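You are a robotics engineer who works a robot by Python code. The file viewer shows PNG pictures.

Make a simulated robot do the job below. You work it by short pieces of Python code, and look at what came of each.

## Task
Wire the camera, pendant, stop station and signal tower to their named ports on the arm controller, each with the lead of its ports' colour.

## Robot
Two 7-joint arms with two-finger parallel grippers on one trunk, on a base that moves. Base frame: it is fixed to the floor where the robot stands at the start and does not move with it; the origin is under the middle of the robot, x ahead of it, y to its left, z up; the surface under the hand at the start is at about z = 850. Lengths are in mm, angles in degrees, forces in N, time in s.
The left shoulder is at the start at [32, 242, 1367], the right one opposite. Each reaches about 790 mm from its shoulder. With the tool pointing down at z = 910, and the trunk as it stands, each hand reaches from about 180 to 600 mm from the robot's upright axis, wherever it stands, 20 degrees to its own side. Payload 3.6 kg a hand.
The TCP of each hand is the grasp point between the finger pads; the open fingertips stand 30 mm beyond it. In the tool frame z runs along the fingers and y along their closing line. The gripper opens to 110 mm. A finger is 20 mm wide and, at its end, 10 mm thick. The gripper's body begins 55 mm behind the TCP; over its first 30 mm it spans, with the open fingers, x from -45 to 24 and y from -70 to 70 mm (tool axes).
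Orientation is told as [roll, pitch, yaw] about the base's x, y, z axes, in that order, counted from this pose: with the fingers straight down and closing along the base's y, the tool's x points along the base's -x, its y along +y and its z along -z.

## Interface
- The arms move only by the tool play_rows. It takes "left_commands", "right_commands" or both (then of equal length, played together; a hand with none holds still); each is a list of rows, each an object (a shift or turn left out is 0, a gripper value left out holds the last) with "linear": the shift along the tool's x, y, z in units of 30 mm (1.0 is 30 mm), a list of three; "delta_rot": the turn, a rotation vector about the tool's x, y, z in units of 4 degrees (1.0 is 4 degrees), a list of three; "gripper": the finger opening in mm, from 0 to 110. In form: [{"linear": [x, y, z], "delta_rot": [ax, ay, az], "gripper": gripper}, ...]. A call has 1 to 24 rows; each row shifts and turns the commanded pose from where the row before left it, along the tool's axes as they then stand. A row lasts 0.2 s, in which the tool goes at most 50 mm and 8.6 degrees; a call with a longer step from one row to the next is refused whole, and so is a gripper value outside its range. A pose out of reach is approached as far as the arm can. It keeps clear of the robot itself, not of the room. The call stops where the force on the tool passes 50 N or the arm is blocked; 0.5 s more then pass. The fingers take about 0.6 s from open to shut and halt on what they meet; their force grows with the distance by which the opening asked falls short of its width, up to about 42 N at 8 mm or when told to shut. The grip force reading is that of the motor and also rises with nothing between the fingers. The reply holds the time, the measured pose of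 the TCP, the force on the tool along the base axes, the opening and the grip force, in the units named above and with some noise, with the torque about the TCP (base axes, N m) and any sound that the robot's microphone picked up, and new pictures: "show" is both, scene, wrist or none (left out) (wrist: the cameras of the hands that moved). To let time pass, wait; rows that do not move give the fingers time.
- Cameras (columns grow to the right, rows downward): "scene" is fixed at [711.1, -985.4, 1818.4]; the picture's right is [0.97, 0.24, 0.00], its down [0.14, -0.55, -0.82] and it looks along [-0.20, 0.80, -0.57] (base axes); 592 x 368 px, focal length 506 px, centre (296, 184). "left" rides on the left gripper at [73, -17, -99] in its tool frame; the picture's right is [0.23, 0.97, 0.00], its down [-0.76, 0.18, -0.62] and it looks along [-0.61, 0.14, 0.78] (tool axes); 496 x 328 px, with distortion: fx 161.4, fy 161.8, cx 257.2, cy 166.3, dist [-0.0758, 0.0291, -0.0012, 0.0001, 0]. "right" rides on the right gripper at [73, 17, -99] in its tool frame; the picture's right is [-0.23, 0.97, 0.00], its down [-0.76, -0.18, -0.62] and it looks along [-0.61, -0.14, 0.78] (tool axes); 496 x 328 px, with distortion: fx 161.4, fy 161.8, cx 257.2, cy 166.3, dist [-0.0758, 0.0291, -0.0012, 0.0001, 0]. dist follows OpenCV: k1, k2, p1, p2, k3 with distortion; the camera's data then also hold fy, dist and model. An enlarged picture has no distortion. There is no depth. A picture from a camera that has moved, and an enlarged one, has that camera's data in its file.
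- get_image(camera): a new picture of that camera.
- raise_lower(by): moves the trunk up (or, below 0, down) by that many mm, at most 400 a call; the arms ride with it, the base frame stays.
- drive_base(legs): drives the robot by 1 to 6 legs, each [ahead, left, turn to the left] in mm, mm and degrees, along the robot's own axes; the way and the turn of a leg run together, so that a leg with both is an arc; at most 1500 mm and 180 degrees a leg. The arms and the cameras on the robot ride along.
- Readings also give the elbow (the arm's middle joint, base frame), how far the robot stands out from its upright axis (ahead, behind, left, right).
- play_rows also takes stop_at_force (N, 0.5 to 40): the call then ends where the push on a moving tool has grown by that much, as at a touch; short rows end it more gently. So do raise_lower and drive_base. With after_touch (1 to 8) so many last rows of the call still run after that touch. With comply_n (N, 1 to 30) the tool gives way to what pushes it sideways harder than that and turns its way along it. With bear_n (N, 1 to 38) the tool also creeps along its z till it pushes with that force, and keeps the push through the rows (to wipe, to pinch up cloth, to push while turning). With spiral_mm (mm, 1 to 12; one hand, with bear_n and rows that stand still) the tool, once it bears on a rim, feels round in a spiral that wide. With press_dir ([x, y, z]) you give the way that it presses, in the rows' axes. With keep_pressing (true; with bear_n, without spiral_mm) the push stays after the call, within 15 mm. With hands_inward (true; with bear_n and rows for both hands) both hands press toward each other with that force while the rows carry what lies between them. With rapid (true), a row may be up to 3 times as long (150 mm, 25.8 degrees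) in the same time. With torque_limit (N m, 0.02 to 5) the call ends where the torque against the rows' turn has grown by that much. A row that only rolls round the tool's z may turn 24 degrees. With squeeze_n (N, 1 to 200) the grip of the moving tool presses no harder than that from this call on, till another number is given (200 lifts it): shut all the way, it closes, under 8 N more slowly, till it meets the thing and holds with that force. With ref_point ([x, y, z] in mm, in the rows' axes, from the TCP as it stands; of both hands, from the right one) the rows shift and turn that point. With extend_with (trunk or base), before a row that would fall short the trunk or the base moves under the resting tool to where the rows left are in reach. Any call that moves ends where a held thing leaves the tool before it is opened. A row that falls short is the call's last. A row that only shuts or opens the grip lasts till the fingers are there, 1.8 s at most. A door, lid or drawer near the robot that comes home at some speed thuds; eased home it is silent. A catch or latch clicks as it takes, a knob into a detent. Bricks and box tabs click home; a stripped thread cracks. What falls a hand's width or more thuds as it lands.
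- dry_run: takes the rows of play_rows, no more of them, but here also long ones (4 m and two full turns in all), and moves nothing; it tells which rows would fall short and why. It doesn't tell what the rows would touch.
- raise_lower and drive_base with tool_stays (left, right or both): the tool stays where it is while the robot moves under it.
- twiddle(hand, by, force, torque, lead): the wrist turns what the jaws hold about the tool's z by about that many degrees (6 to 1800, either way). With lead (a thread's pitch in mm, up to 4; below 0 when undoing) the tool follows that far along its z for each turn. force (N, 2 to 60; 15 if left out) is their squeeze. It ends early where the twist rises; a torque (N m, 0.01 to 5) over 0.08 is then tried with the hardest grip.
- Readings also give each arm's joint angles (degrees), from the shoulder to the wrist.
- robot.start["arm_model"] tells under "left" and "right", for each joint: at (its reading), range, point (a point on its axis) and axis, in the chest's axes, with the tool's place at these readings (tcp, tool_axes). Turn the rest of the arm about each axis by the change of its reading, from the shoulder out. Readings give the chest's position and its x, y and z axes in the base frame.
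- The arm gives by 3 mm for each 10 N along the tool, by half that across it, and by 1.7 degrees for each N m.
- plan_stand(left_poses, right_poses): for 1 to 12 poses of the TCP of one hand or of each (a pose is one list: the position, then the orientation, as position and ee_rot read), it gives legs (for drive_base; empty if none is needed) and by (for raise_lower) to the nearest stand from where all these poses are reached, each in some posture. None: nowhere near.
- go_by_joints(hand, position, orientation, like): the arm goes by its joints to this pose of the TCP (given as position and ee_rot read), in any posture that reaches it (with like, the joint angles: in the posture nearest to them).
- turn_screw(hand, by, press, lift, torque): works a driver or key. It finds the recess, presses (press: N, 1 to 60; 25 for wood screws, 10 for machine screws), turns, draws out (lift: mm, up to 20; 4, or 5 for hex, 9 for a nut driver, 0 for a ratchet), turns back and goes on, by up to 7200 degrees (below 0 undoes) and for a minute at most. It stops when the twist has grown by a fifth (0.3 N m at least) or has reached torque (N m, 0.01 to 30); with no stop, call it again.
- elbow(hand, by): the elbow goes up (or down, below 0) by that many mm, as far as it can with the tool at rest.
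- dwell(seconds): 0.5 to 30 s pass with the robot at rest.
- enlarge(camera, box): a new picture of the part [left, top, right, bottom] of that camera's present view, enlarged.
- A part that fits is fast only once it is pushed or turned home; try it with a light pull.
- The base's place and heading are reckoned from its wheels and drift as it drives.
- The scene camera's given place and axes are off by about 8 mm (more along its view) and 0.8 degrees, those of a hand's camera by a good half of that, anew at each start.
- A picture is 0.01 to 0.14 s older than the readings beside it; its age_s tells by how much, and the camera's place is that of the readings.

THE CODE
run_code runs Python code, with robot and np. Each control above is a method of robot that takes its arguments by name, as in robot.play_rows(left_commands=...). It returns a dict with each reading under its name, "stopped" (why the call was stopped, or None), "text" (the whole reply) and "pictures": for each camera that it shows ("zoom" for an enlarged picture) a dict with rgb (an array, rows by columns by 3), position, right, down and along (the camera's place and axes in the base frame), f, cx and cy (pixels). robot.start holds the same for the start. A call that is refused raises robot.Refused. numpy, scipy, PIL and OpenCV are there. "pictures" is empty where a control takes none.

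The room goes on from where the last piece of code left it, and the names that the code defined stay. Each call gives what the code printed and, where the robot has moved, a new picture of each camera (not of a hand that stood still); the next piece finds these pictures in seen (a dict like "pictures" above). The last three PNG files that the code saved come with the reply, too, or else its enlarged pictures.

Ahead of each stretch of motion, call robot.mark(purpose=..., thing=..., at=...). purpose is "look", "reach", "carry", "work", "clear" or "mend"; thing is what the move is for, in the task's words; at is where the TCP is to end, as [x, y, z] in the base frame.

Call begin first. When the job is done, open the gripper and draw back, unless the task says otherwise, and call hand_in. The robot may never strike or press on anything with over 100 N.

Request:
begin()

```text
The code runs in /workdir/runs/start0.
time: 0.0
left_position: [313.4, 426.6, 1301.8]
left_ee_rot: [0.1, 0.0, 0.0]
left_force: [-0.1, 0.3, -0.2]
left_moment: [-0.01, 0.0, -0.05]
left_grip_width: 110.1
left_gripper_force: 0.1
left_joint angles: [67.0, 85.5, -38.9, 118.4, 163.9, -150.8, 97.0]
left_elbow: [80.4, 548.9, 1369.6]
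right_position: [410.9, 15.7, 1250.1]
right_ee_rot: [0.0, 0.0, 0.0]
right_force: [0.0, 0.6, 0.2]
right_moment: [0.01, -0.02, -0.02]
right_grip_width: 110.0
right_gripper_force: 0.0
right_joint angles: [110.6, 8.9, -99.4, 90.7, -102.7, 100.7, -131.9]
right_elbow: [331.1, -261.9, 1463.4]
trunk travel left (down, up): [-481.0, 282.0]
robot x, y, heading: [-2.8, 1.3, -0.0]
stands out: [471.0, 287.0, 618.0, 321.0]
chest position: [13.2, 0.4, 1368.4]
chest axes: [[0.9994, 0.0, -0.0344], [0.0, 1.0, -0.0002], [0.0344, 0.0002, 0.9994]]
at 0 s; pictures: scene, right, left
```

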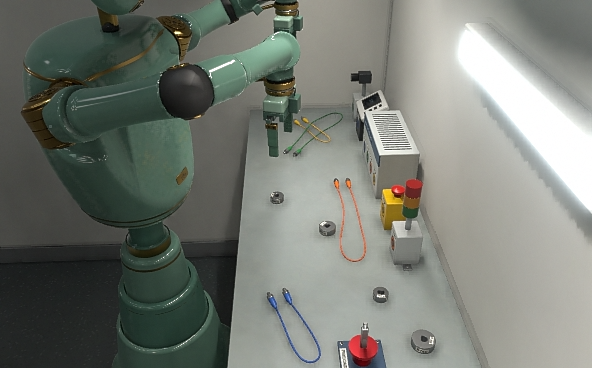

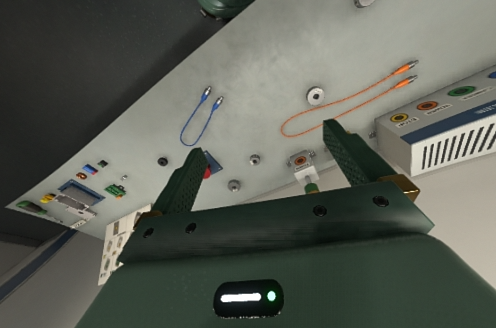

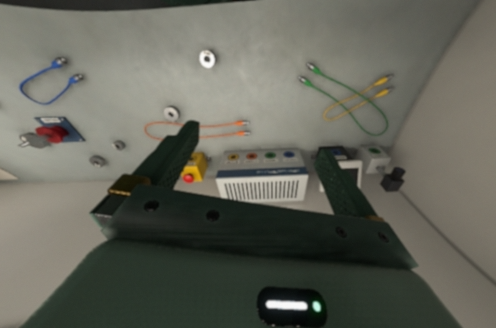

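```python
import json
from PIL import Image
print(robot.start.keys())
for k,v in robot.start['pictures'].items():
    print(k,{a:b for a,b in v.items() if a!='rgb'})
print(robot.start['arm_model'])
def save(p,name): Image.fromarray(p['rgb']).save(name)
r=robot.enlarge(camera='scene',box=[240,60,460,200]); print(r['text']); z=r['pictures']['zoom']; print(z['rgb'].shape,{a:b for a,b in z.items() if a!='rgb'}); save(z,'a.png')
r=robot.enlarge(camera='scene',box=[250,160,470,300]); save(r['pictures']['zoom'],'b.png')
r=robot.enlarge(camera='left',box=[200,110,420,220]); save(r['pictures']['zoom'],'c.png')
```

```text
dict_keys(['stopped', 'text', 'time', 'left_position', 'left_ee_rot', 'left_force', 'left_moment', 'left_grip_width', 'left_gripper_force', 'left_joint angles', 'left_elbow', 'right_position', 'right_ee_rot', 'right_force', 'right_moment', 'right_grip_width', 'right_gripper_force', 'right_joint angles', 'right_elbow', 'trunk travel left (down, up)', 'robot x, y, heading', 'stands out', 'chest position', 'chest axes', 'pictures', 'arm_model'])
scene {'position': array([ 711.1, -985.4, 1818.4]), 'right': array([0.971 , 0.2391, 0.    ]), 'down': array([ 0.1364, -0.5538, -0.8214]), 'along': array([-0.1964,  0.7976, -0.5704]), 'f': 505.5, 'cx': 296.0, 'cy': 184.0, 'age_s': 0.043}
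right {'position': array([ 337.,   33., 1347.]), 'right': array([2.272e-01, 9.739e-01, 3.000e-04]), 'down': array([ 0.7608, -0.1776,  0.6242]), 'along': array([ 0.608 , -0.1415, -0.7813]), 'f': 161.4, 'cx': 257.2, 'cy': 166.3, 'fy': 161.8, 'dist': array([-0.0758,  0.0291, -0.0012,  0.0001,  0.    ]), 'model': 'radial', 'age_s': 0.028}
left {'position': array([ 238.2,  411.4, 1401.8]), 'right': array([-2.280e-01,  9.737e-01, -9.000e-04]), 'down': array([0.7613, 0.1788, 0.6233]), 'along': array([ 0.607 ,  0.1413, -0.782 ]), 'f': 161.4, 'cx': 257.2, 'cy': 166.3, 'fy': 161.8, 'dist': array([-0.0758,  0.0291, -0.0012,  0.0001,  0.    ]), 'model': 'radial', 'age_s': 0.034}
{'left': {'at': [66.98, 85.49, -38.86, 118.36, 163.86, -150.8, 96.95], 'range': [[-66.0, 170.0], [-23.0, 147.0], [-147.0, 147.0], [2.0, 144.0], [-164.0, 164.0], [-164.0, 164.0], [-172.0, 172.0]], 'point': [[19.5, 173.4, 0.3], [19.5, 241.4, 0.3], [26.3, 334.7, -2.6], [67.7, 551.0, 4.6], [150.0, 528.3, 50.0], [294.9, 427.0, 134.2], [296.8, 427.0, 79.2]], 'axis': [[0.0, -1.0, -0.0002], [0.3907, -0.0002, 0.9205], [-0.0724, -0.9969, 0.0305], [0.4694, -0.061, -0.8809], [-0.74, 0.5171, -0.4302], [-0.8765, 0.1039, 0.47], [-0.0348, -0.0004, 0.9994]], 'slides': [False, False, False, False, False, False, False], 'tcp': [301.5, 427.1, -55.7], 'tool_axes': [[-0.9994, -0.0007, -0.0348], [-0.0007, 1.0, 0.0004], [0.0348, 0.0004, -0.9994]]}, 'right': {'at': [110.59, 8.91, -99.45, 90.68, -102.66, 100.69, -131.9], 'range': [[-66.0, 170.0], [-23.0, 147.0], [-147.0, 147.0], [2.0, 144.0], [-164.0, 164.0], [-164.0, 164.0], [-172.0, 172.0]], 'point': [[19.5, -174.0, 0.2], [19.5, -242.0, 0.2], [106.0, -256.5, 32.7], [313.8, -261.9, 105.8], [358.4, -176.1, 106.3], [395.5, 15.1, 86.0], [397.4, 15.1, 31.0]], 'axis': [[0.0, -1.0, -0.0002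], [0.352, 0.0002, -0.936], [0.9247, -0.155, 0.3477], [-0.3234, 0.1619, 0.9323], [0.1897, 0.9763, -0.1038], [-0.6269, 0.5787, -0.5216], [0.0345, 0.0008, -0.9994]], 'slides': [False, False, False, False, False, False, False], 'tcp': [402.1, 15.2, -103.9], 'tool_axes': [[-0.9994, -0.0001, -0.0345], [-0.0001, 1.0, 0.0008], [0.0345, 0.0008, -0.9994]]}}
2.63 times; it has an f, cx and cy of its own
(368, 592, 3) {'position': array([ 711.1, -985.4, 1818.4]), 'right': array([0.971 , 0.2391, 0.    ]), 'down': array([ 0.1364, -0.5538, -0.8214]), 'along': array([-0.1964,  0.7976, -0.5704]), 'f': 1328.8, 'cx': 154.1, 'cy': 325.9, 'age_s': 0.043}
at 0 s; pictures: a.png, b.png, c.png
```

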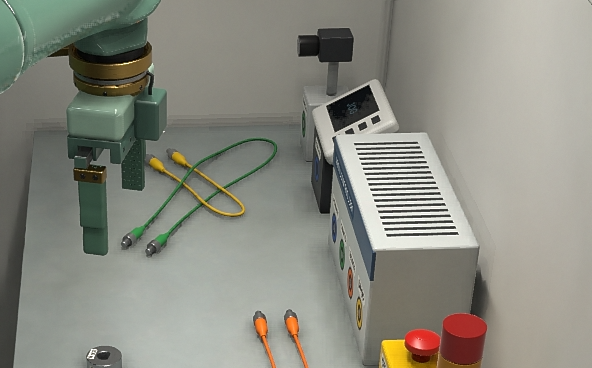

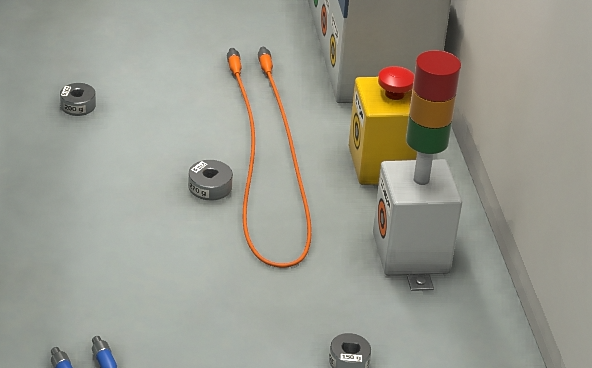

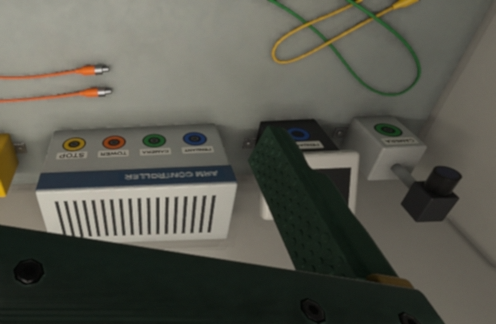

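```python
def zoom(cam,box,name,scale=1):
    r=robot.enlarge(camera=cam,box=box); z=r['pictures']['zoom']
    im=Image.fromarray(z['rgb'])
    if scale!=1: im=im.resize((int(im.width*scale),int(im.height*scale)),Image.LANCZOS)
    im.save(name); return z
z1=zoom('left',[220,135,310,195],'a.png',2)
z2=zoom('left',[290,50,410,140],'b.png',2)
z3=zoom('right',[380,40,496,140],'c.png',2)
for z in (z1,z2,z3): print({a:b for a,b in z.items() if a!='rgb'})
```

```text
{'position': array([ 238.2,  411.4, 1401.8]), 'right': array([-2.280e-01,  9.737e-01, -9.000e-04]), 'down': array([0.7613, 0.1788, 0.6233]), 'along': array([ 0.607 ,  0.1413, -0.782 ]), 'f': 865.2, 'cx': 205.1, 'cy': 169.0, 'age_s': 0.034}
{'position': array([ 238.2,  411.4, 1401.8]), 'right': array([-2.280e-01,  9.737e-01, -9.000e-04]), 'down': array([0.7613, 0.1788, 0.6233]), 'along': array([ 0.607 ,  0.1413, -0.782 ]), 'f': 551.3, 'cx': -82.5, 'cy': 414.1, 'age_s': 0.034}
{'position': array([ 337.,   33., 1347.]), 'right': array([2.272e-01, 9.739e-01, 3.000e-04]), 'down': array([ 0.7608, -0.1776,  0.6242]), 'along': array([ 0.608 , -0.1415, -0.7813]), 'f': 495.3, 'cx': -321.4, 'cy': 405.0, 'age_s': 0.028}
at 0 s; pictures: a.png, b.png, c.png
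```

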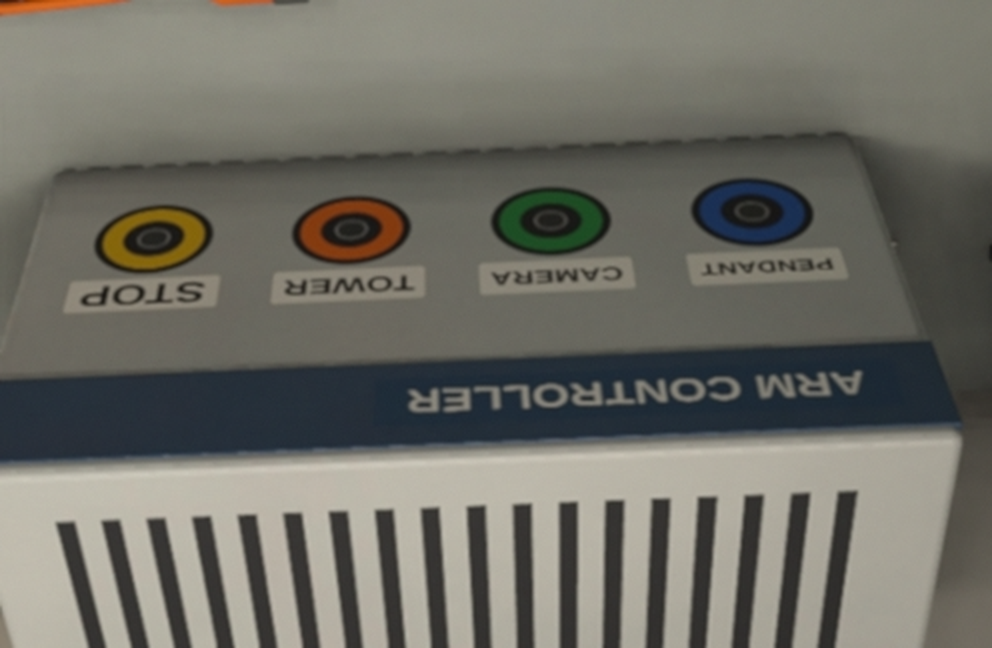

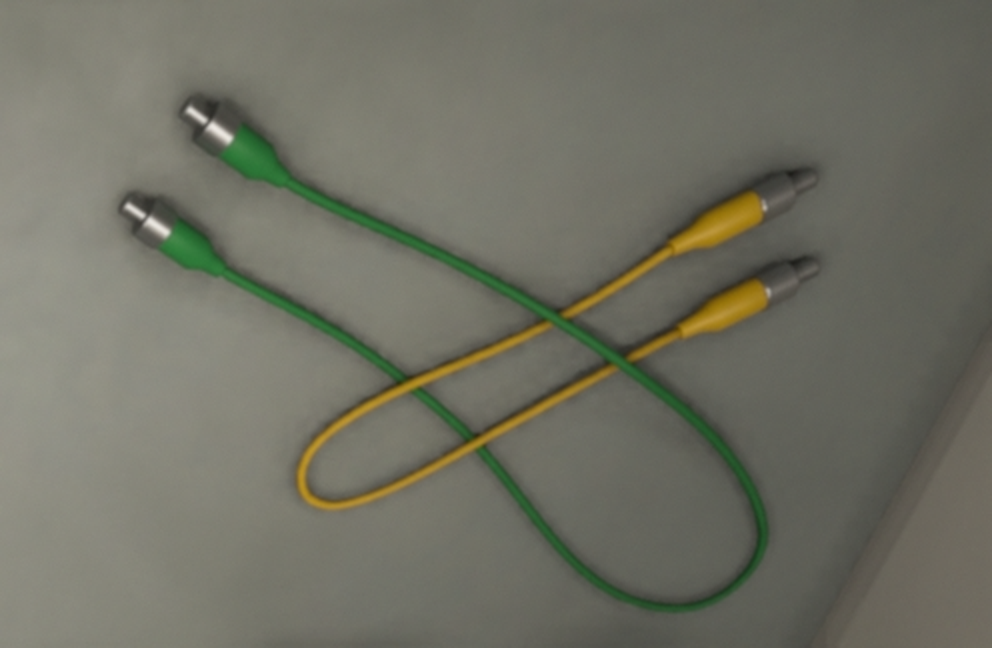

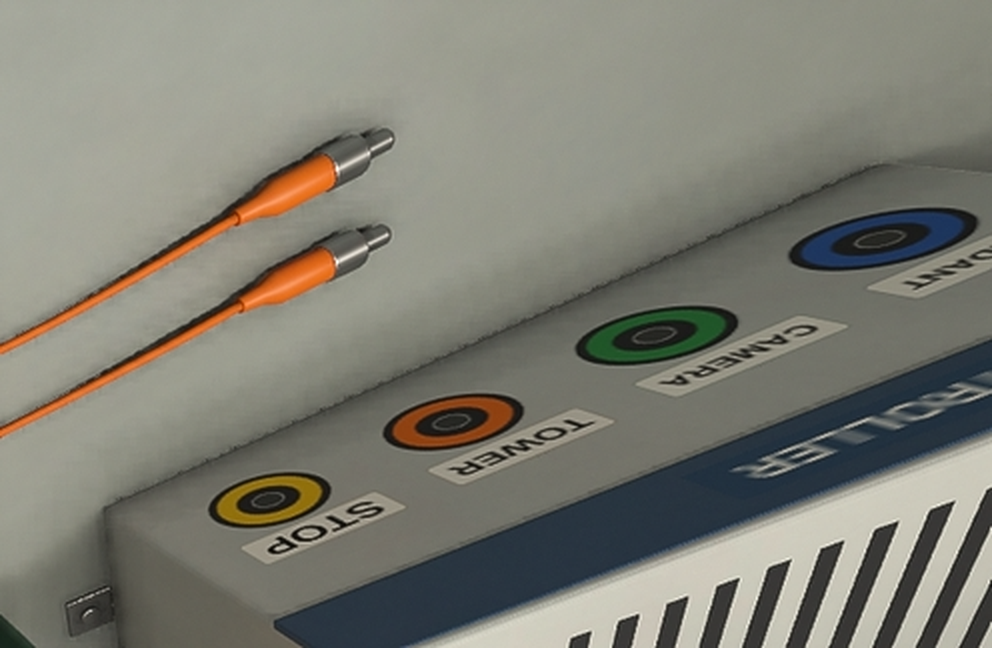

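```python
import cv2
from scipy.spatial.transform import Rotation as Rot
def ray(p,u,v):
    if 'dist' in p and p.get('dist') is not None:
        K=np.array([[p['f'],0,p['cx']],[0,p.get('fy',p['f']),p['cy']],[0,0,1.]])
        x,y=cv2.undistortPointsIter(np.array([[[u,v]]],float),K,np.array(p['dist'],float),None,None,(3,100,1e-9))[0,0]
    else:
        x=(u-p['cx'])/p['f']; y=(v-p['cy'])/p.get('fy',p['f'])
    d=x*np.array(p['right'])+y*np.array(p['down'])+np.array(p['along'])
    return np.array(p['position'],float), d/np.linalg.norm(d)
def onplane(p,u,v,val,ax=2):
    o,d=ray(p,u,v); return o+d*(val-o[ax])/d[ax]
def tri(rays):
    A=np.zeros((3,3));b=np.zeros(3)
    for o,d in rays:
        M=np.eye(3)-np.outer(d,d);A+=M;b+=M@o
    X=np.linalg.solve(A,b)
    return X,[round(float(np.linalg.norm(np.cross(X-o,d))),1) for o,d in rays]
def proj(p,X):
    X=np.array(X,float)-p['position']; c=np.array([X@p['right'],X@p['down'],X@p['along']])
    x,y=c[0]/c[2],c[1]/c[2]
    if p.get('dist') is not None:
        k1,k2,p1,p2,k3=p['dist'];r2=x*x+y*y;k=1+k1*r2+k2*r2*r2+k3*r2**3
        x,y=x*k+2*p1*x*y+p2*(r2+2*x*x),y*k+p1*(r2+2*y*y)+2*p2*x*y
    return np.array([p['f']*x+p['cx'],p.get('fy',p['f'])*y+p['cy']])
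np.set_printoptions(precision=1,suppress=True)
def R2(z,u,v,s=2): return ray(z,(u+.5)/s-.5,(v+.5)/s-.5)
for n,a,b in [('stop',(153,238),(268,499)),('tower',(351,229),(452,421)),('cam',(550,220),(655,335)),('pend',(751,211),(882,238))]:
    print(n,tri([R2(z1,*a),R2(z3,*b)]))
z4=zoom('right',[260,130,350,200],'a.png',2)
z5=zoom('right',[165,75,255,160],'b.png',2)
z6=zoom('left',[310,130,410,200],'c.png',2)
```

```text
stop (array([601.6, 402.6, 901.5]), [1.2, 1.2])
tower (array([581.6, 469.8, 901.6]), [1.4, 1.4])
cam (array([561.5, 536.7, 901.7]), [1.7, 1.7])
pend (array([541. , 603.4, 902.3]), [2.1, 2.1])
at 0 s; pictures: a.png, b.png, c.png
```

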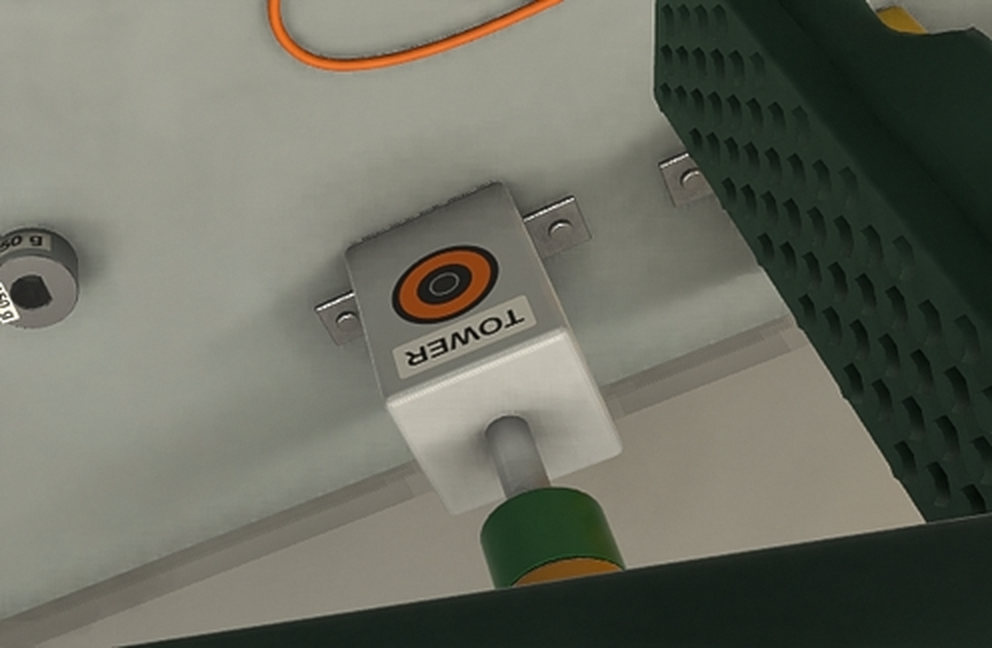

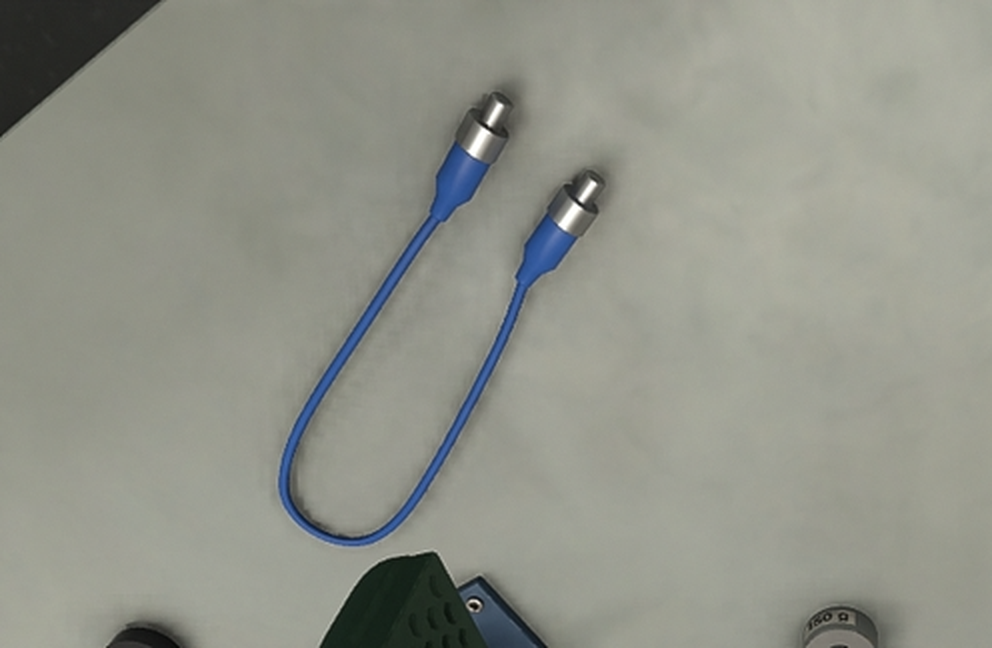

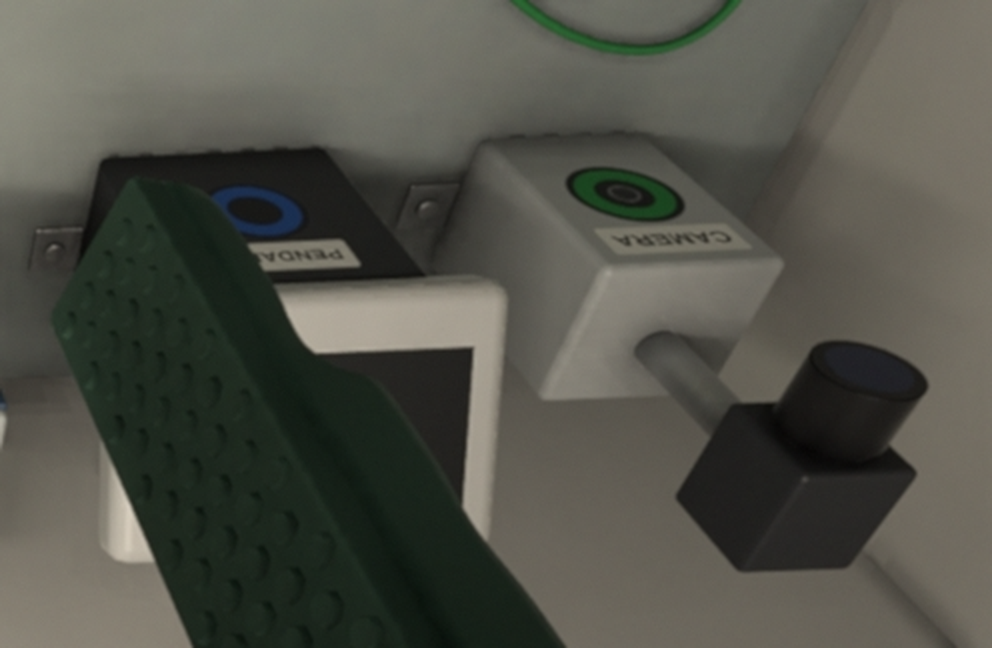

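```python
z7=zoom('scene',[360,180,460,275],'a.png',2)
z8=zoom('scene',[275,100,385,170],'b.png',2)
z9=zoom('left',[135,100,260,190],'c.png',2)
```

```text
at 0 s; pictures: a.png, b.png, c.png
```

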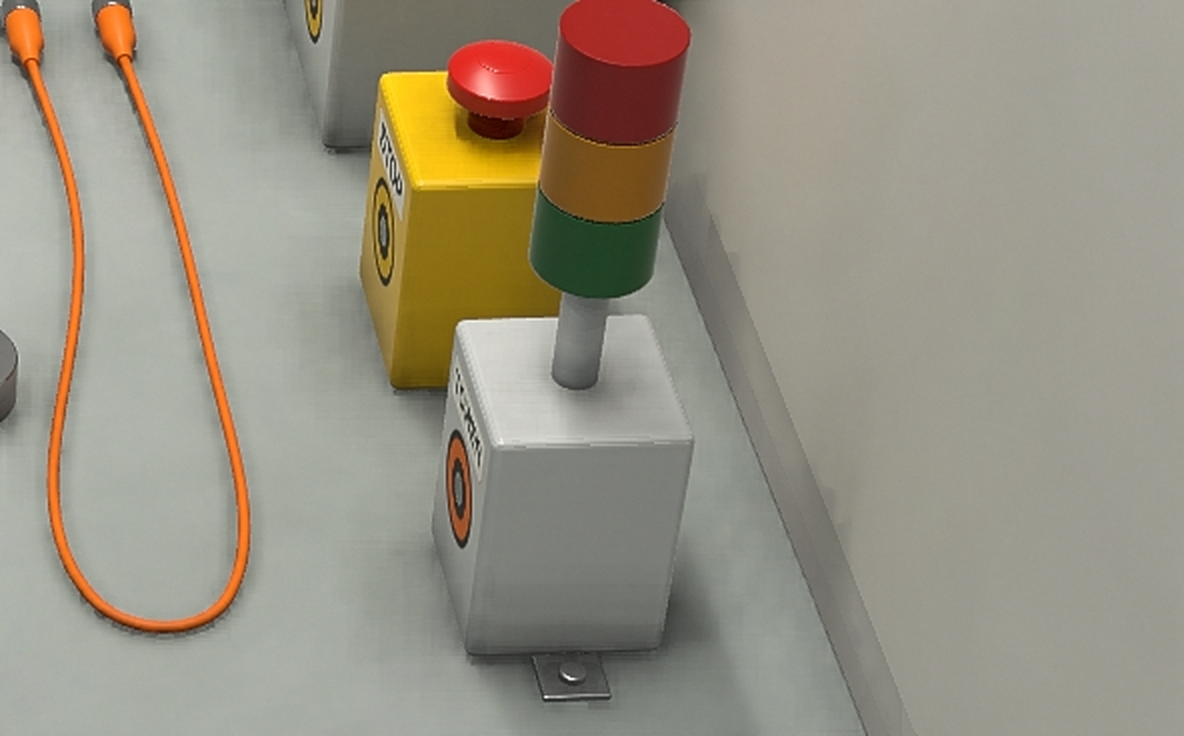

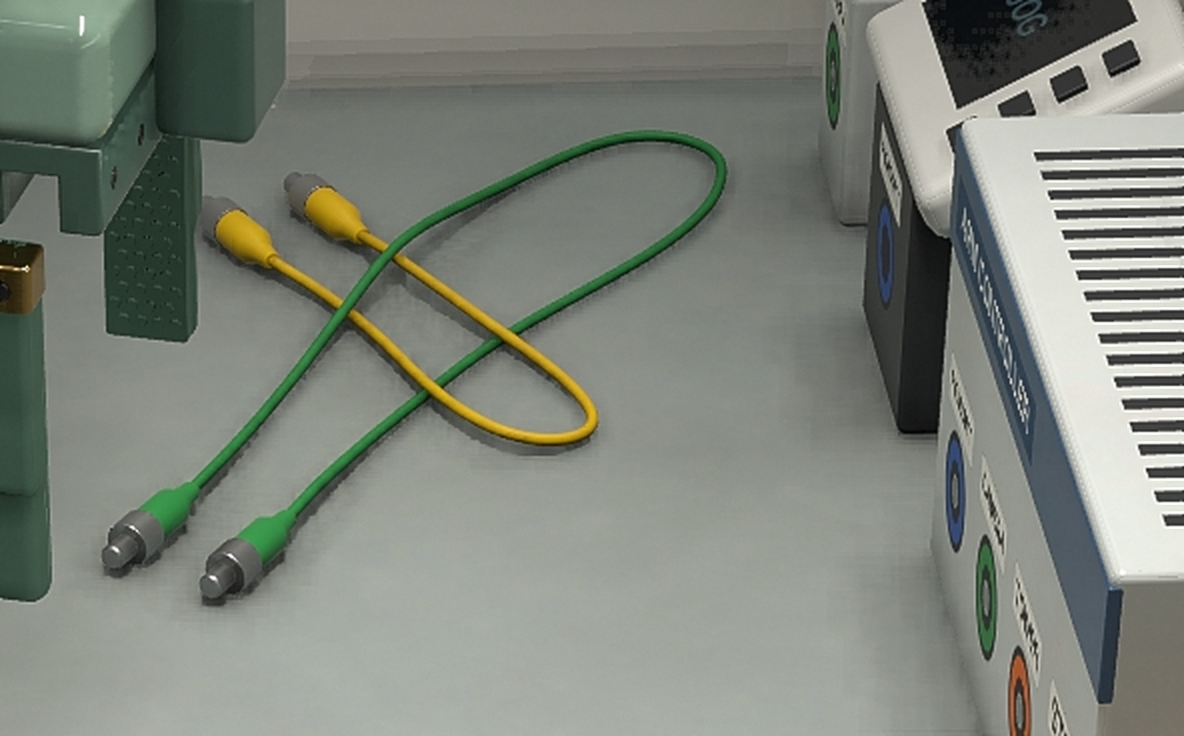

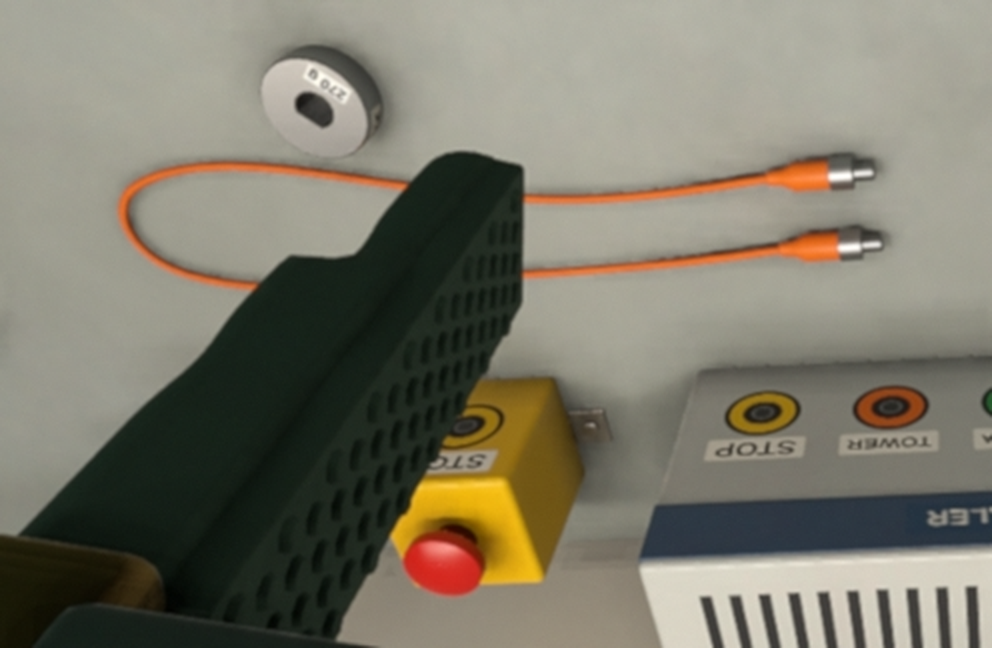

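```python
def P2(z,u,v,val=858,s=2): return onplane(z,(u+.5)/s-.5,(v+.5)/s-.5,val)
print('tower dev',tri([R2(z4,444,283),R2(z7,459,488)]),P2(z4,444,283,902))
print('stop dev',tri([R2(z9,464,426),R2(z7,384,231)]),P2(z9,464,426,902))
print('pend dev',tri([R2(z6,256,211),R2(z8,885,255)]),P2(z6,256,211,902))
print('cam dev',tri([R2(z6,624,193),R2(z8,833,75)]),P2(z6,624,193,902))
print('ctrl pend',tri([R2(z1,751,211),R2(z8,955,490)]))
print('ctrl cam',tri([R2(z1,550,220),R2(z8,986,597)]))
print('gA tip',tri([R2(z2,188,104),R2(z8,113,558)]), 'gA tail',tri([R2(z2,285,180),R2(z8,194,488)]))
print('gB tip',tri([R2(z2,126,203),R2(z8,211,587)]), 'gB tail',tri([R2(z2,222,270),R2(z8,292,514)]))
print('yA tail',tri([R2(z2,672,248),R2(z8,273,261)]), 'yB tail',tri([R2(z2,682,332),R2(z8,362,236)]))
print('oA tip',tri([R2(z3,393,135),R2(z9,875,169)]),'tail',tri([R2(z3,238,216),R2(z9,768,179)]))
print('oB tip',tri([R2(z3,390,233),R2(z9,884,241)]),'tail',tri([R2(z3,242,303),R2(z9,781,248)]))
for n,z,pts in [('gA',z2,[(188,104),(285,180)]),('gB',z2,[(126,203),(222,270)]),('yA',z2,[(816,176),(672,248)]),('yB',z2,[(818,265),(682,332)]),('bA',z5,[(500,97),(438,218)]),('bB',z5,[(594,175),(523,284)]),('oA',z3,[(393,135),(238,216)]),('oB',z3,[(390,233),(242,303)])]:
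    a,b=[P2(z,*q,859) for q in pts]; print(n,a,b,np.linalg.norm(a-b),np.degrees(np.arctan2(*(a-b)[1::-1])))
def plen(z,pts,h=853):
    X=np.array([P2(z,*q,h) for q in pts]); return np.linalg.norm(np.diff(X,axis=0),axis=1).sum(),X
L,Xg=plen(z2,[(285,180),(350,215),(450,260),(560,315),(620,360),(700,425),(750,485),(765,540),(745,585),(690,608),(640,602),(590,573),(540,520),(475,440),(410,385),(320,325),(222,270)]);print('green',L)
L,Xy=plen(z2,[(672,248),(610,290),(560,315),(480,352),(410,385),(340,420),(308,455),(302,485),(330,506),(400,485),(475,440),(620,360),(682,332)]);print('yellow',L)
L,Xb=plen(z5,[(438,218),(390,285),(340,358),(295,435),(284,480),(300,520),(350,542),(400,520),(450,440),(500,345),(523,284)]);print('blue',L)
L,Xo=plen(z9,[(768,179),(660,195),(530,199),(400,184),(240,165),(160,175),(124,210),(150,258),(250,286),(530,274),(660,264),(781,248)]);print('orange',L)
print(Xg,Xy,Xb,Xo,sep='\n')
z10=zoom('scene',[250,270,450,368],'a.png',2)
z11=zoom('left',[0,40,140,180],'b.png',2)
```

```text
tower dev (array([715.9, 109. , 878. ]), [4.3, 4.3]) [692.  102.7 902. ]
stop dev (array([671.4, 240.6, 886.1]), [7.8, 7.8]) [649.1 244.1 902. ]
pend dev (array([519. , 806.2, 863.7]), [5.3, 5.3]) [494.2 773.8 902. ]
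cam dev (array([475.5, 969.8, 855.7]), [5.0, 5.0]) [451.3 917.5 902. ]
ctrl pend (array([567.9, 619.4, 874. ]), [6.8, 6.8])
ctrl cam (array([587.4, 547.3, 876.5]), [6.9, 6.9])
gA tip (array([267.4, 577.2, 830. ]), [13.8, 13.8]) gA tail (array([283.7, 633.1, 828.4]), [13.4, 13.4])
gB tip (array([307.8, 565.5, 830.1]), [12.6, 12.6]) gB tail (array([323.9, 621.6, 828.9]), [12.8, 12.8])
yA tail (array([266.6, 834.1, 814.1]), [12.2, 12.2]) yB tail (array([297.1, 866.9, 811.8]), [10.9, 10.9])
oA tip (array([469.8, 436.9, 858.8]), [0.6, 0.6]) tail (array([487.4, 384.6, 858.4]), [1.0, 1.0])
oB tip (array([508.3, 449.5, 859. ]), [0.3, 0.3]) tail (array([524.7, 396.9, 858.3]), [0.7, 0.7])
gA [253.6 564.  859. ] [269.4 616.  859. ] 54.35377707372124 -106.99428981213518
gB [293.1 553.  859. ] [308.1 605.2 859. ] 54.2477410975678 -105.99012170358624
yA [216.3 836.2 859. ] [254.4 795.4 859. ] 55.79313143766332 132.9767513635171
yB [245.4 863.6 859. ] [283.6 824.  859. ] 55.040308058461825 133.98350947325812
bA [ 406.6 -120.5  859. ] [ 442.  -162.6  859. ] 54.9625141309739 130.03563722501409
bB [440.8 -96.2 859. ] [ 474.3 -140.1  859. ] 55.23399834346887 127.34104403979171
oA [469.1 436.4 859. ] [486.2 383.7 859. ] 55.38330377460314 107.97021117146117
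oB [508.  449.4 859. ] [523.7 396.  859. ] 55.63911651151352 106.31561330323808
green 737.8688966562402
yellow 370.76662493905764
blue 366.5900448807635
orange 723.8152265273577
[[269.8 618.2 853. ]
 [275.6 652.5 853. ]
 [281.6 705.6 853. ]
 [290.6 768.3 853. ]
 [301.7 808.5 853. ]
 [319.4 867.  853. ]
 [339.6 913.1 853. ]
 [363.2 942.4 853. ]
 [387.6 950.9 853. ]
 [406.3 931.6 853. ]
 [409.4 902.5 853. ]
 [400.6 864.9 853. ]
 [380.5 820.5 853. ]
 [351.2 763.5 853. ]
 [334.8 717.7 853. ]
 [320.  662.1 853. ]
 [308.8 607.3 853. ]]
[[254.5 799.6 853. ]
 [276.  783.9 853. ]
 [290.6 768.3 853. ]
 [313.6 741.7 853. ]
 [334.8 717.7 853. ]
 [357.6 693.3 853. ]
 [377.  686.4 853. ]
 [391.7 691.  853. ]
 [398.6 710.4 853. ]
 [380.3 739.6 853. ]
 [351.2 763.5 853. ]
 [301.7 808.5 853. ]
 [284.1 828.5 853. ]]
[[ 443.3 -165.   853. ]
 [ 463.8 -196.5  853. ]
 [ 488.  -232.5  853. ]
 [ 516.6 -270.2  853. ]
 [ 536.1 -287.   853. ]
 [ 557.2 -290.6  853. ]
 [ 573.7 -273.4  853. ]
 [ 568.  -244.2  853. ]
 [ 534.9 -202.9  853. ]
 [ 498.4 -162.4  853. ]
 [ 476.  -142.3  853. ]]
[[490.9 384.5 853. ]
 [512.5 330.9 853. ]
 [530.3 264.9 853. ]
 [537.2 199.2 853. ]
 [545.2 119.9 853. ]
 [560.4  78.9 853. ]
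 [585.5  56.7 853. ]
 [612.4  64.6 853. ]
 [618.1 115.1 853. ]
 [575.2 265.4 853. ]
 [552.8 334.2 853. ]
 [528.3 396.8 853. ]]
at 0 s; pictures: a.png, b.png
```

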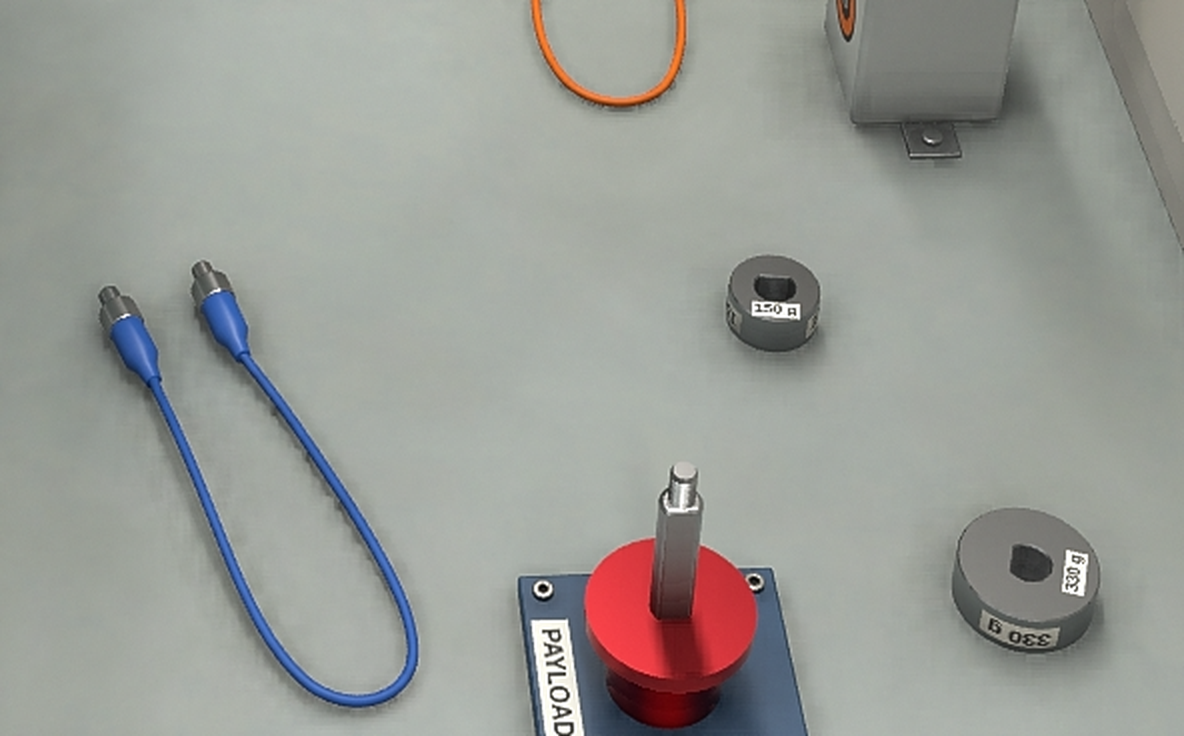

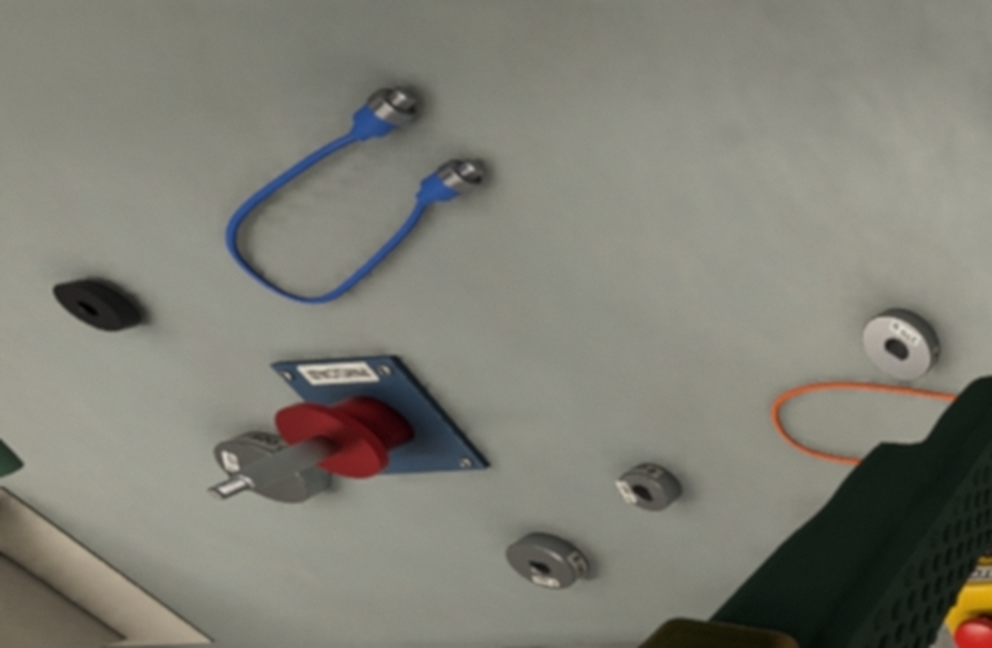

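```python
za=zoom('left',[330,0,496,200],'a.png',2)
zb=zoom('scene',[340,60,420,140],'b.png',2)
zc=zoom('right',[385,52,430,92],'c.png',2)
print(zc['f'])
```

```text
1243.2
at 0 s; pictures: a.png, b.png, c.png
```

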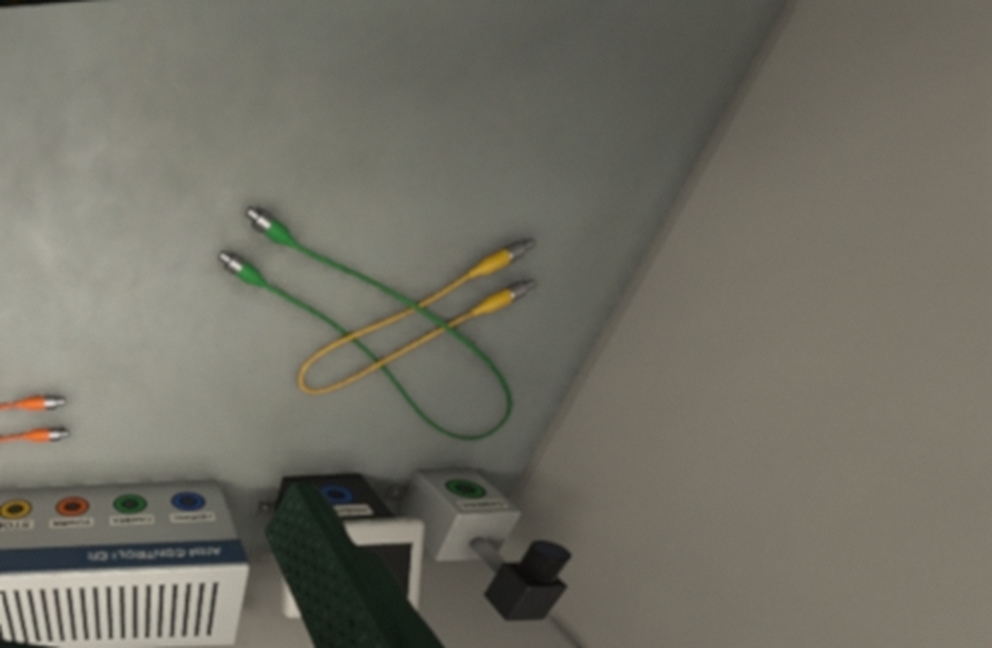

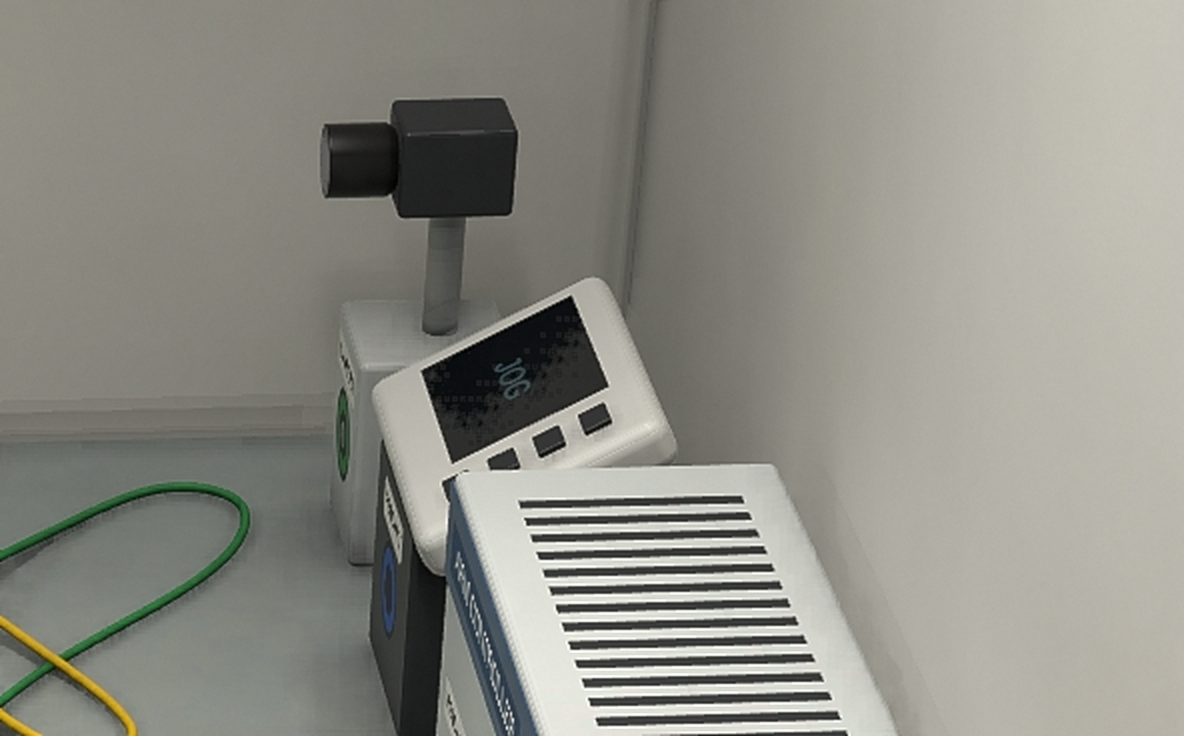

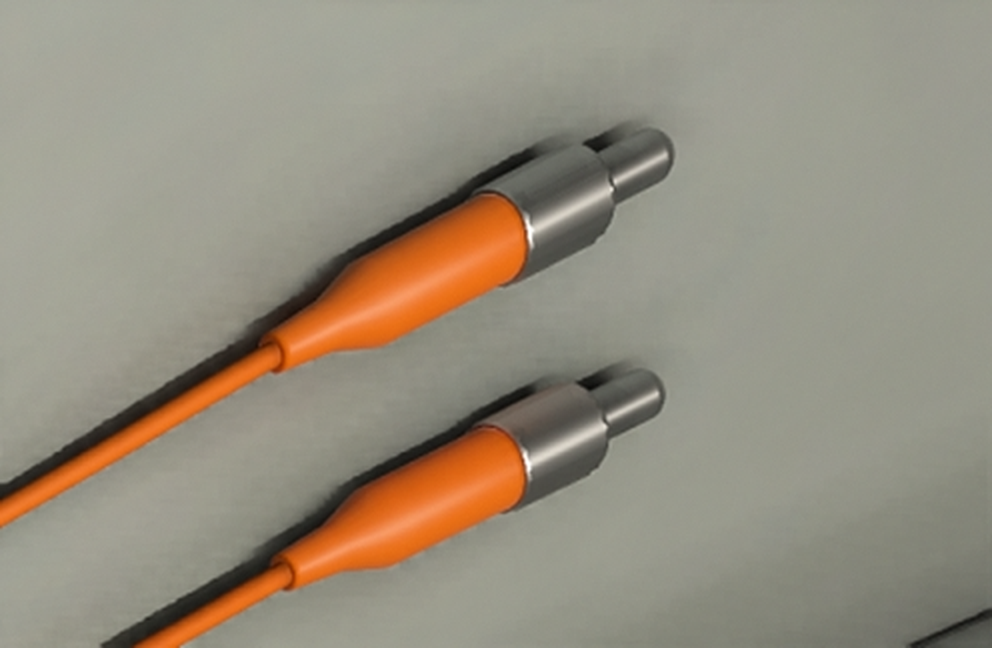

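```python
TH=16.8; c_,s_=np.cos(np.radians(TH)),np.sin(np.radians(TH))
RB=np.array([[c_,-s_,0],[s_,c_,0],[0,0,1]])   # bench->base
def toB(X): return RB.T@np.array(X,float)
def fromB(X): return RB@np.array(X,float)
S=robot.start['pictures']
print('left wall',toB(P2(za,775,10,850)),toB(P2(za,640,240,850)),toB(P2(za,520,465,850)))
print('edge L',toB(P2(za,5,8,850)),toB(P2(za,120,0,850)),toB(onplane(S['left'],150,9,850)),toB(onplane(S['left'],20,14,850)))
print('edge R',toB(onplane(S['right'],240,13,850)),toB(onplane(S['right'],150,92,850)),toB(onplane(S['right'],60,164,850)))
print('back wall',toB(P2(z4,620,390,850)),toB(P2(z4,200,545,850)))
print('weights',toB(onplane(S['left'],207,59,870)),toB(onplane(S['right'],315,97,870)),toB(onplane(S['right'],255,160,870)),toB(onplane(S['right'],234,186,870)),toB(onplane(S['right'],162,162,870)))
print('payload',toB(P2(z11,398,356,855)),toB(P2(z11,275,365,855)),toB(P2(z11,488,466,855)))
for q in [(668,148),(592,187),(497,240),(372,305),(275,356)]: print('plug axis',toB(P2(zc,*q,858.5)))
for q in [(475,192),(507,287),(358,255),(385,345),(600,150),(625,195)]: print('plug edge',toB(P2(zc,*q,858.5)))
# controller top
def onU(z,u,v,U=692,s=2):
    o,d=ray(z,(u+.5)/s-.5,(v+.5)/s-.5); o=toB(o);d=toB(d); return o+d*(U-o[0])/d[0]
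print('ctrl',onU(z1,960,430),onU(z1,850,135),onU(z1,55,175))
print('ring',onU(z1,492,220),onU(z1,610,220),onU(z1,531,220),onU(z1,569,220),onU(z1,550,186),onU(z1,550,255))
print('pendant top',onU(z6,500,285),onU(z6,425,276),onU(z6,325,150),onU(z6,105,158))
print('cam',onU(z6,782,263),onU(z6,608,268),onU(z6,868,370),onU(z6,645,135))
print('tower',onU(z4,570,328),onU(z4,388,405),onU(z4,500,183))
r=robot.dry_run(left_commands=[{'linear':[0,0,5]}]); print(r)
```

```text
left wall [302.4 852.6 850. ] [454.6 844.2 850. ] [701.1 845.9 850. ]
edge L [264.  264.8 850. ] [265.4 352.7 850. ] [262.9  57.8 850. ] [ 272.5 -257.5  850. ]
edge R [266.5 -73.6 850. ] [ 274.2 -399.2  850. ] [ 264.9 -957.3  850. ]
back wall [830.3 -58.6 850. ] [ 826.4 -266.4  850. ]
weights [376.6 180.8 870. ] [525.8  13.8 870. ] [ 632.9 -248.1  870. ] [ 705.5 -393.1  870. ] [ 464.5 -558.5  870. ]
payload [ 510.8 -383.4  855. ] [ 511.6 -486.3  855. ] [ 607.9 -387.1  855. ]
plug axis [576.  282.4 858.5]
plug axis [576.1 271.9 858.5]
plug axis [576.9 258.6 858.5]
plug axis [577.2 240.6 858.5]
plug axis [577.6 226.3 858.5]
plug edge [567.3 255.2 858.5]
plug edge [585.5 260.2 858.5]
plug edge [567.8 238.6 858.5]
plug edge [585.  242.5 858.5]
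plug edge [570.7 272.8 858.5]
plug edge [580.1 276.7 858.5]
ctrl [ 692.   463.4 1023.4] [692.  463.3 861.3] [692.  169.8 859.8]
ring [692.  331.1 903.8] [692.  371.8 907.5] [692.  344.6 905. ] [692.  357.7 906.2] [692.  352.5 884.4] [692.  349.9 926.3]
pendant top [692.  663.6 965.8] [692.  639.5 958. ] [692.  640.2 865.3] [692.  546.7 862.3]
cam [692.  770.5 960.8] [692.  707.6 958.6] [ 692.   758.7 1023.1] [692.  774.7 866.8]
tower [692.  -66.9 951.6] [ 692.  -134.1  953.6] [692.  -68.7 858.1]
{'stopped': None, 'text': 'every row is in reach', 'every row is in reach': '', 'pictures': {}}
at 0 s; pictures: scene
```

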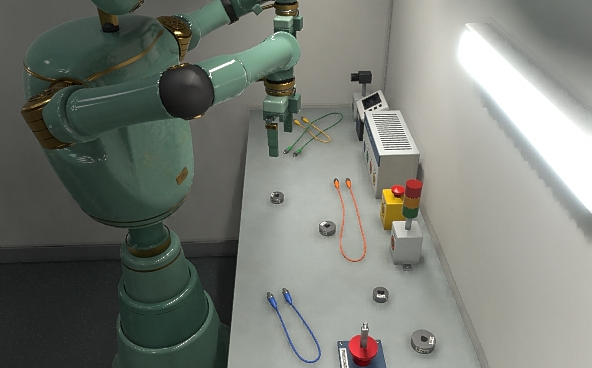

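```python
AM=robot.start['arm_model']
R0=np.diag([-1.,1,-1])
def rotv(w,a): return Rot.from_rotvec(np.array(w)/np.linalg.norm(w)*np.radians(a)).as_matrix()
def _rv(w,a):
    x,y,z=w;K=np.array([[0,-z,y],[z,0,-x],[-y,x,0]]);return np.eye(3)+np.sin(a)*K+(1-np.cos(a))*K@K
for h in AM:
    AM[h]['W']=[np.array(w)/np.linalg.norm(w) for w in AM[h]['axis']]
def fk(h,q):
    m=AM[h];R=np.eye(3);t=np.zeros(3);pts=[];axs=[]
    for i in range(7):
        p=np.array(m['point'][i]);w=m['W'][i]
        pts.append(R@p+t);axs.append(R@w)
        Ri=_rv(w,np.radians(q[i]-m['at'][i]));t=R@(p-Ri@p)+t;R=R@Ri
    return R@np.array(m['tcp'])+t,R@np.array(m['tool_axes']).T,np.array(pts),np.array(axs)
def eul2R(e): return Rot.from_euler('xyz',e,degrees=True).as_matrix()@R0
def R2eul(R): return Rot.from_matrix(R@R0).as_euler('xyz',degrees=True)
st=robot.start
Cp=np.array(st['chest position']);CR=np.array(st['chest axes']).T
for h in ('left','right'):
    p,R,pts,ax=fk(h,st[h+'_joint angles']);print(h,CR@p+Cp,st[h+'_position'],R2eul(CR@R),CR@pts[3]+Cp,st[h+'_elbow'])
    print(np.linalg.norm(pts[3]-pts[1]),np.linalg.norm(pts[5]-pts[3]),np.linalg.norm(pts[5]-p))
T=32.
def Rb(yaw,t=T,roll=0): # bench-relative yaw -> tool rotation in base frame
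    return eul2R([roll,-t,yaw+TH])
def tcp_for(Gb,yaw,t=T):
    # Gb: bench coords of the middle of the pads' contact line on the plug axis
    return fromB(Gb)-Rb(yaw,t)@np.array([4.,0,26.])
def pose(Gb,yaw,t=T): return list(tcp_for(Gb,yaw,t))+list(R2eul(Rb(yaw,t)))
print(pose((576,250,859),90))
for name,L,Rr in [('orange R',[],[pose((576,250,859),90),pose((670,282,902),0),pose((606,250,859),90),pose((670,-102,902),0)]),
                  ('orange LR',[pose((576,250,859),90),pose((670,282,902),0)],[pose((606,250,859),90),pose((670,-102,902),0)]),
                  ('green L',[pose((423,494,859),-123),pose((670,351,902),0),pose((670,748,902),0)],[]),
                  ('yellow L',[pose((499,727,859),117)],[])]:
    kw={}
    if L: kw['left_poses']=L
    if Rr: kw['right_poses']=Rr
    print(name,robot.plan_stand(**kw))
```

```text
left [ 312.4  427.3 1302.2] [313.4, 426.6, 1301.8] [0. 0. 0.] [  81.   551.4 1370.6] [80.4, 548.9, 1369.6]
313.35904660660265 289.46847587256053 190.0146836460654
right [ 411.4   15.8 1251. ] [410.9, 15.7, 1250.1] [ 0.1 -0.1  0. ] [ 330.4 -261.4 1463.5] [331.1, -261.9, 1463.4]
313.30473791081135 289.4752636252487 190.01468364313325
[np.float64(482.1598813284403), np.float64(395.8697481942388), np.float64(883.1689275569998), np.float64(0.0), np.float64(-31.999999999999993), np.float64(106.8)]
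orange R {'stopped': None, 'text': 'legs: [[75.0, 300.0, 0.0], [0.0, 0.0, 15.0]]\nby: -100.0', 'legs': [[75.0, 300.0, 0.0], [0.0, 0.0, 15.0]], 'by': -100.0, 'pictures': {}}
orange LR {'stopped': None, 'text': 'legs: [[150.0, 75.0, 0.0], [0.0, 0.0, 30.0]]\nby: -100.0', 'legs': [[150.0, 75.0, 0.0], [0.0, 0.0, 30.0]], 'by': -100.0, 'pictures': {}}
green L {'stopped': None, 'text': 'legs: [[75.0, 225.0, 0.0]]\nby: -100.0', 'legs': [[75.0, 225.0, 0.0]], 'by': -100.0, 'pictures': {}}
yellow L {'stopped': None, 'text': 'legs: [[75.0, 150.0, 0.0]]\nby: -100.0', 'legs': [[75.0, 150.0, 0.0]], 'by': -100.0, 'pictures': {}}
at 0 s; pictures: scene
```

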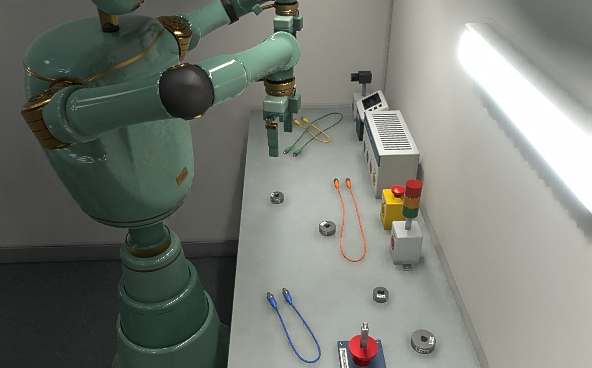

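```python
zd=zoom('scene',[0,150,300,368],'a.png',2)
ze=zoom('right',[100,0,300,130],'b.png',2)
sc=S['scene']
for z in (300,500,700,850,1000,1100): print(z,proj(sc,[0,0,z]),proj(sc,fromB([100,0,z])),proj(sc,fromB([200,0,z])),proj(sc,fromB([265,0,z])))
zf=zoom('scene',[230,0,340,170],'c.png',2)
```

```text
300 [167.7 354.6] [196.1 353.3] [224.4 352.1] [242.7 351.3]
500 [158.9 316.6] [189.3 315.4] [219.5 314.2] [239.1 313.4]
700 [148.9 273.2] [181.5 272. ] [214.  270.8] [234.9 270.1]
850 [140.4 236.2] [174.9 235.1] [209.2 233.9] [231.4 233.2]
1000 [130.9 194.7] [167.5 193.6] [203.9 192.5] [227.5 191.8]
1100 [123.8 164.1] [162. 163.] [200. 162.] [224.6 161.3]
at 0 s; pictures: a.png, b.png, c.png
```

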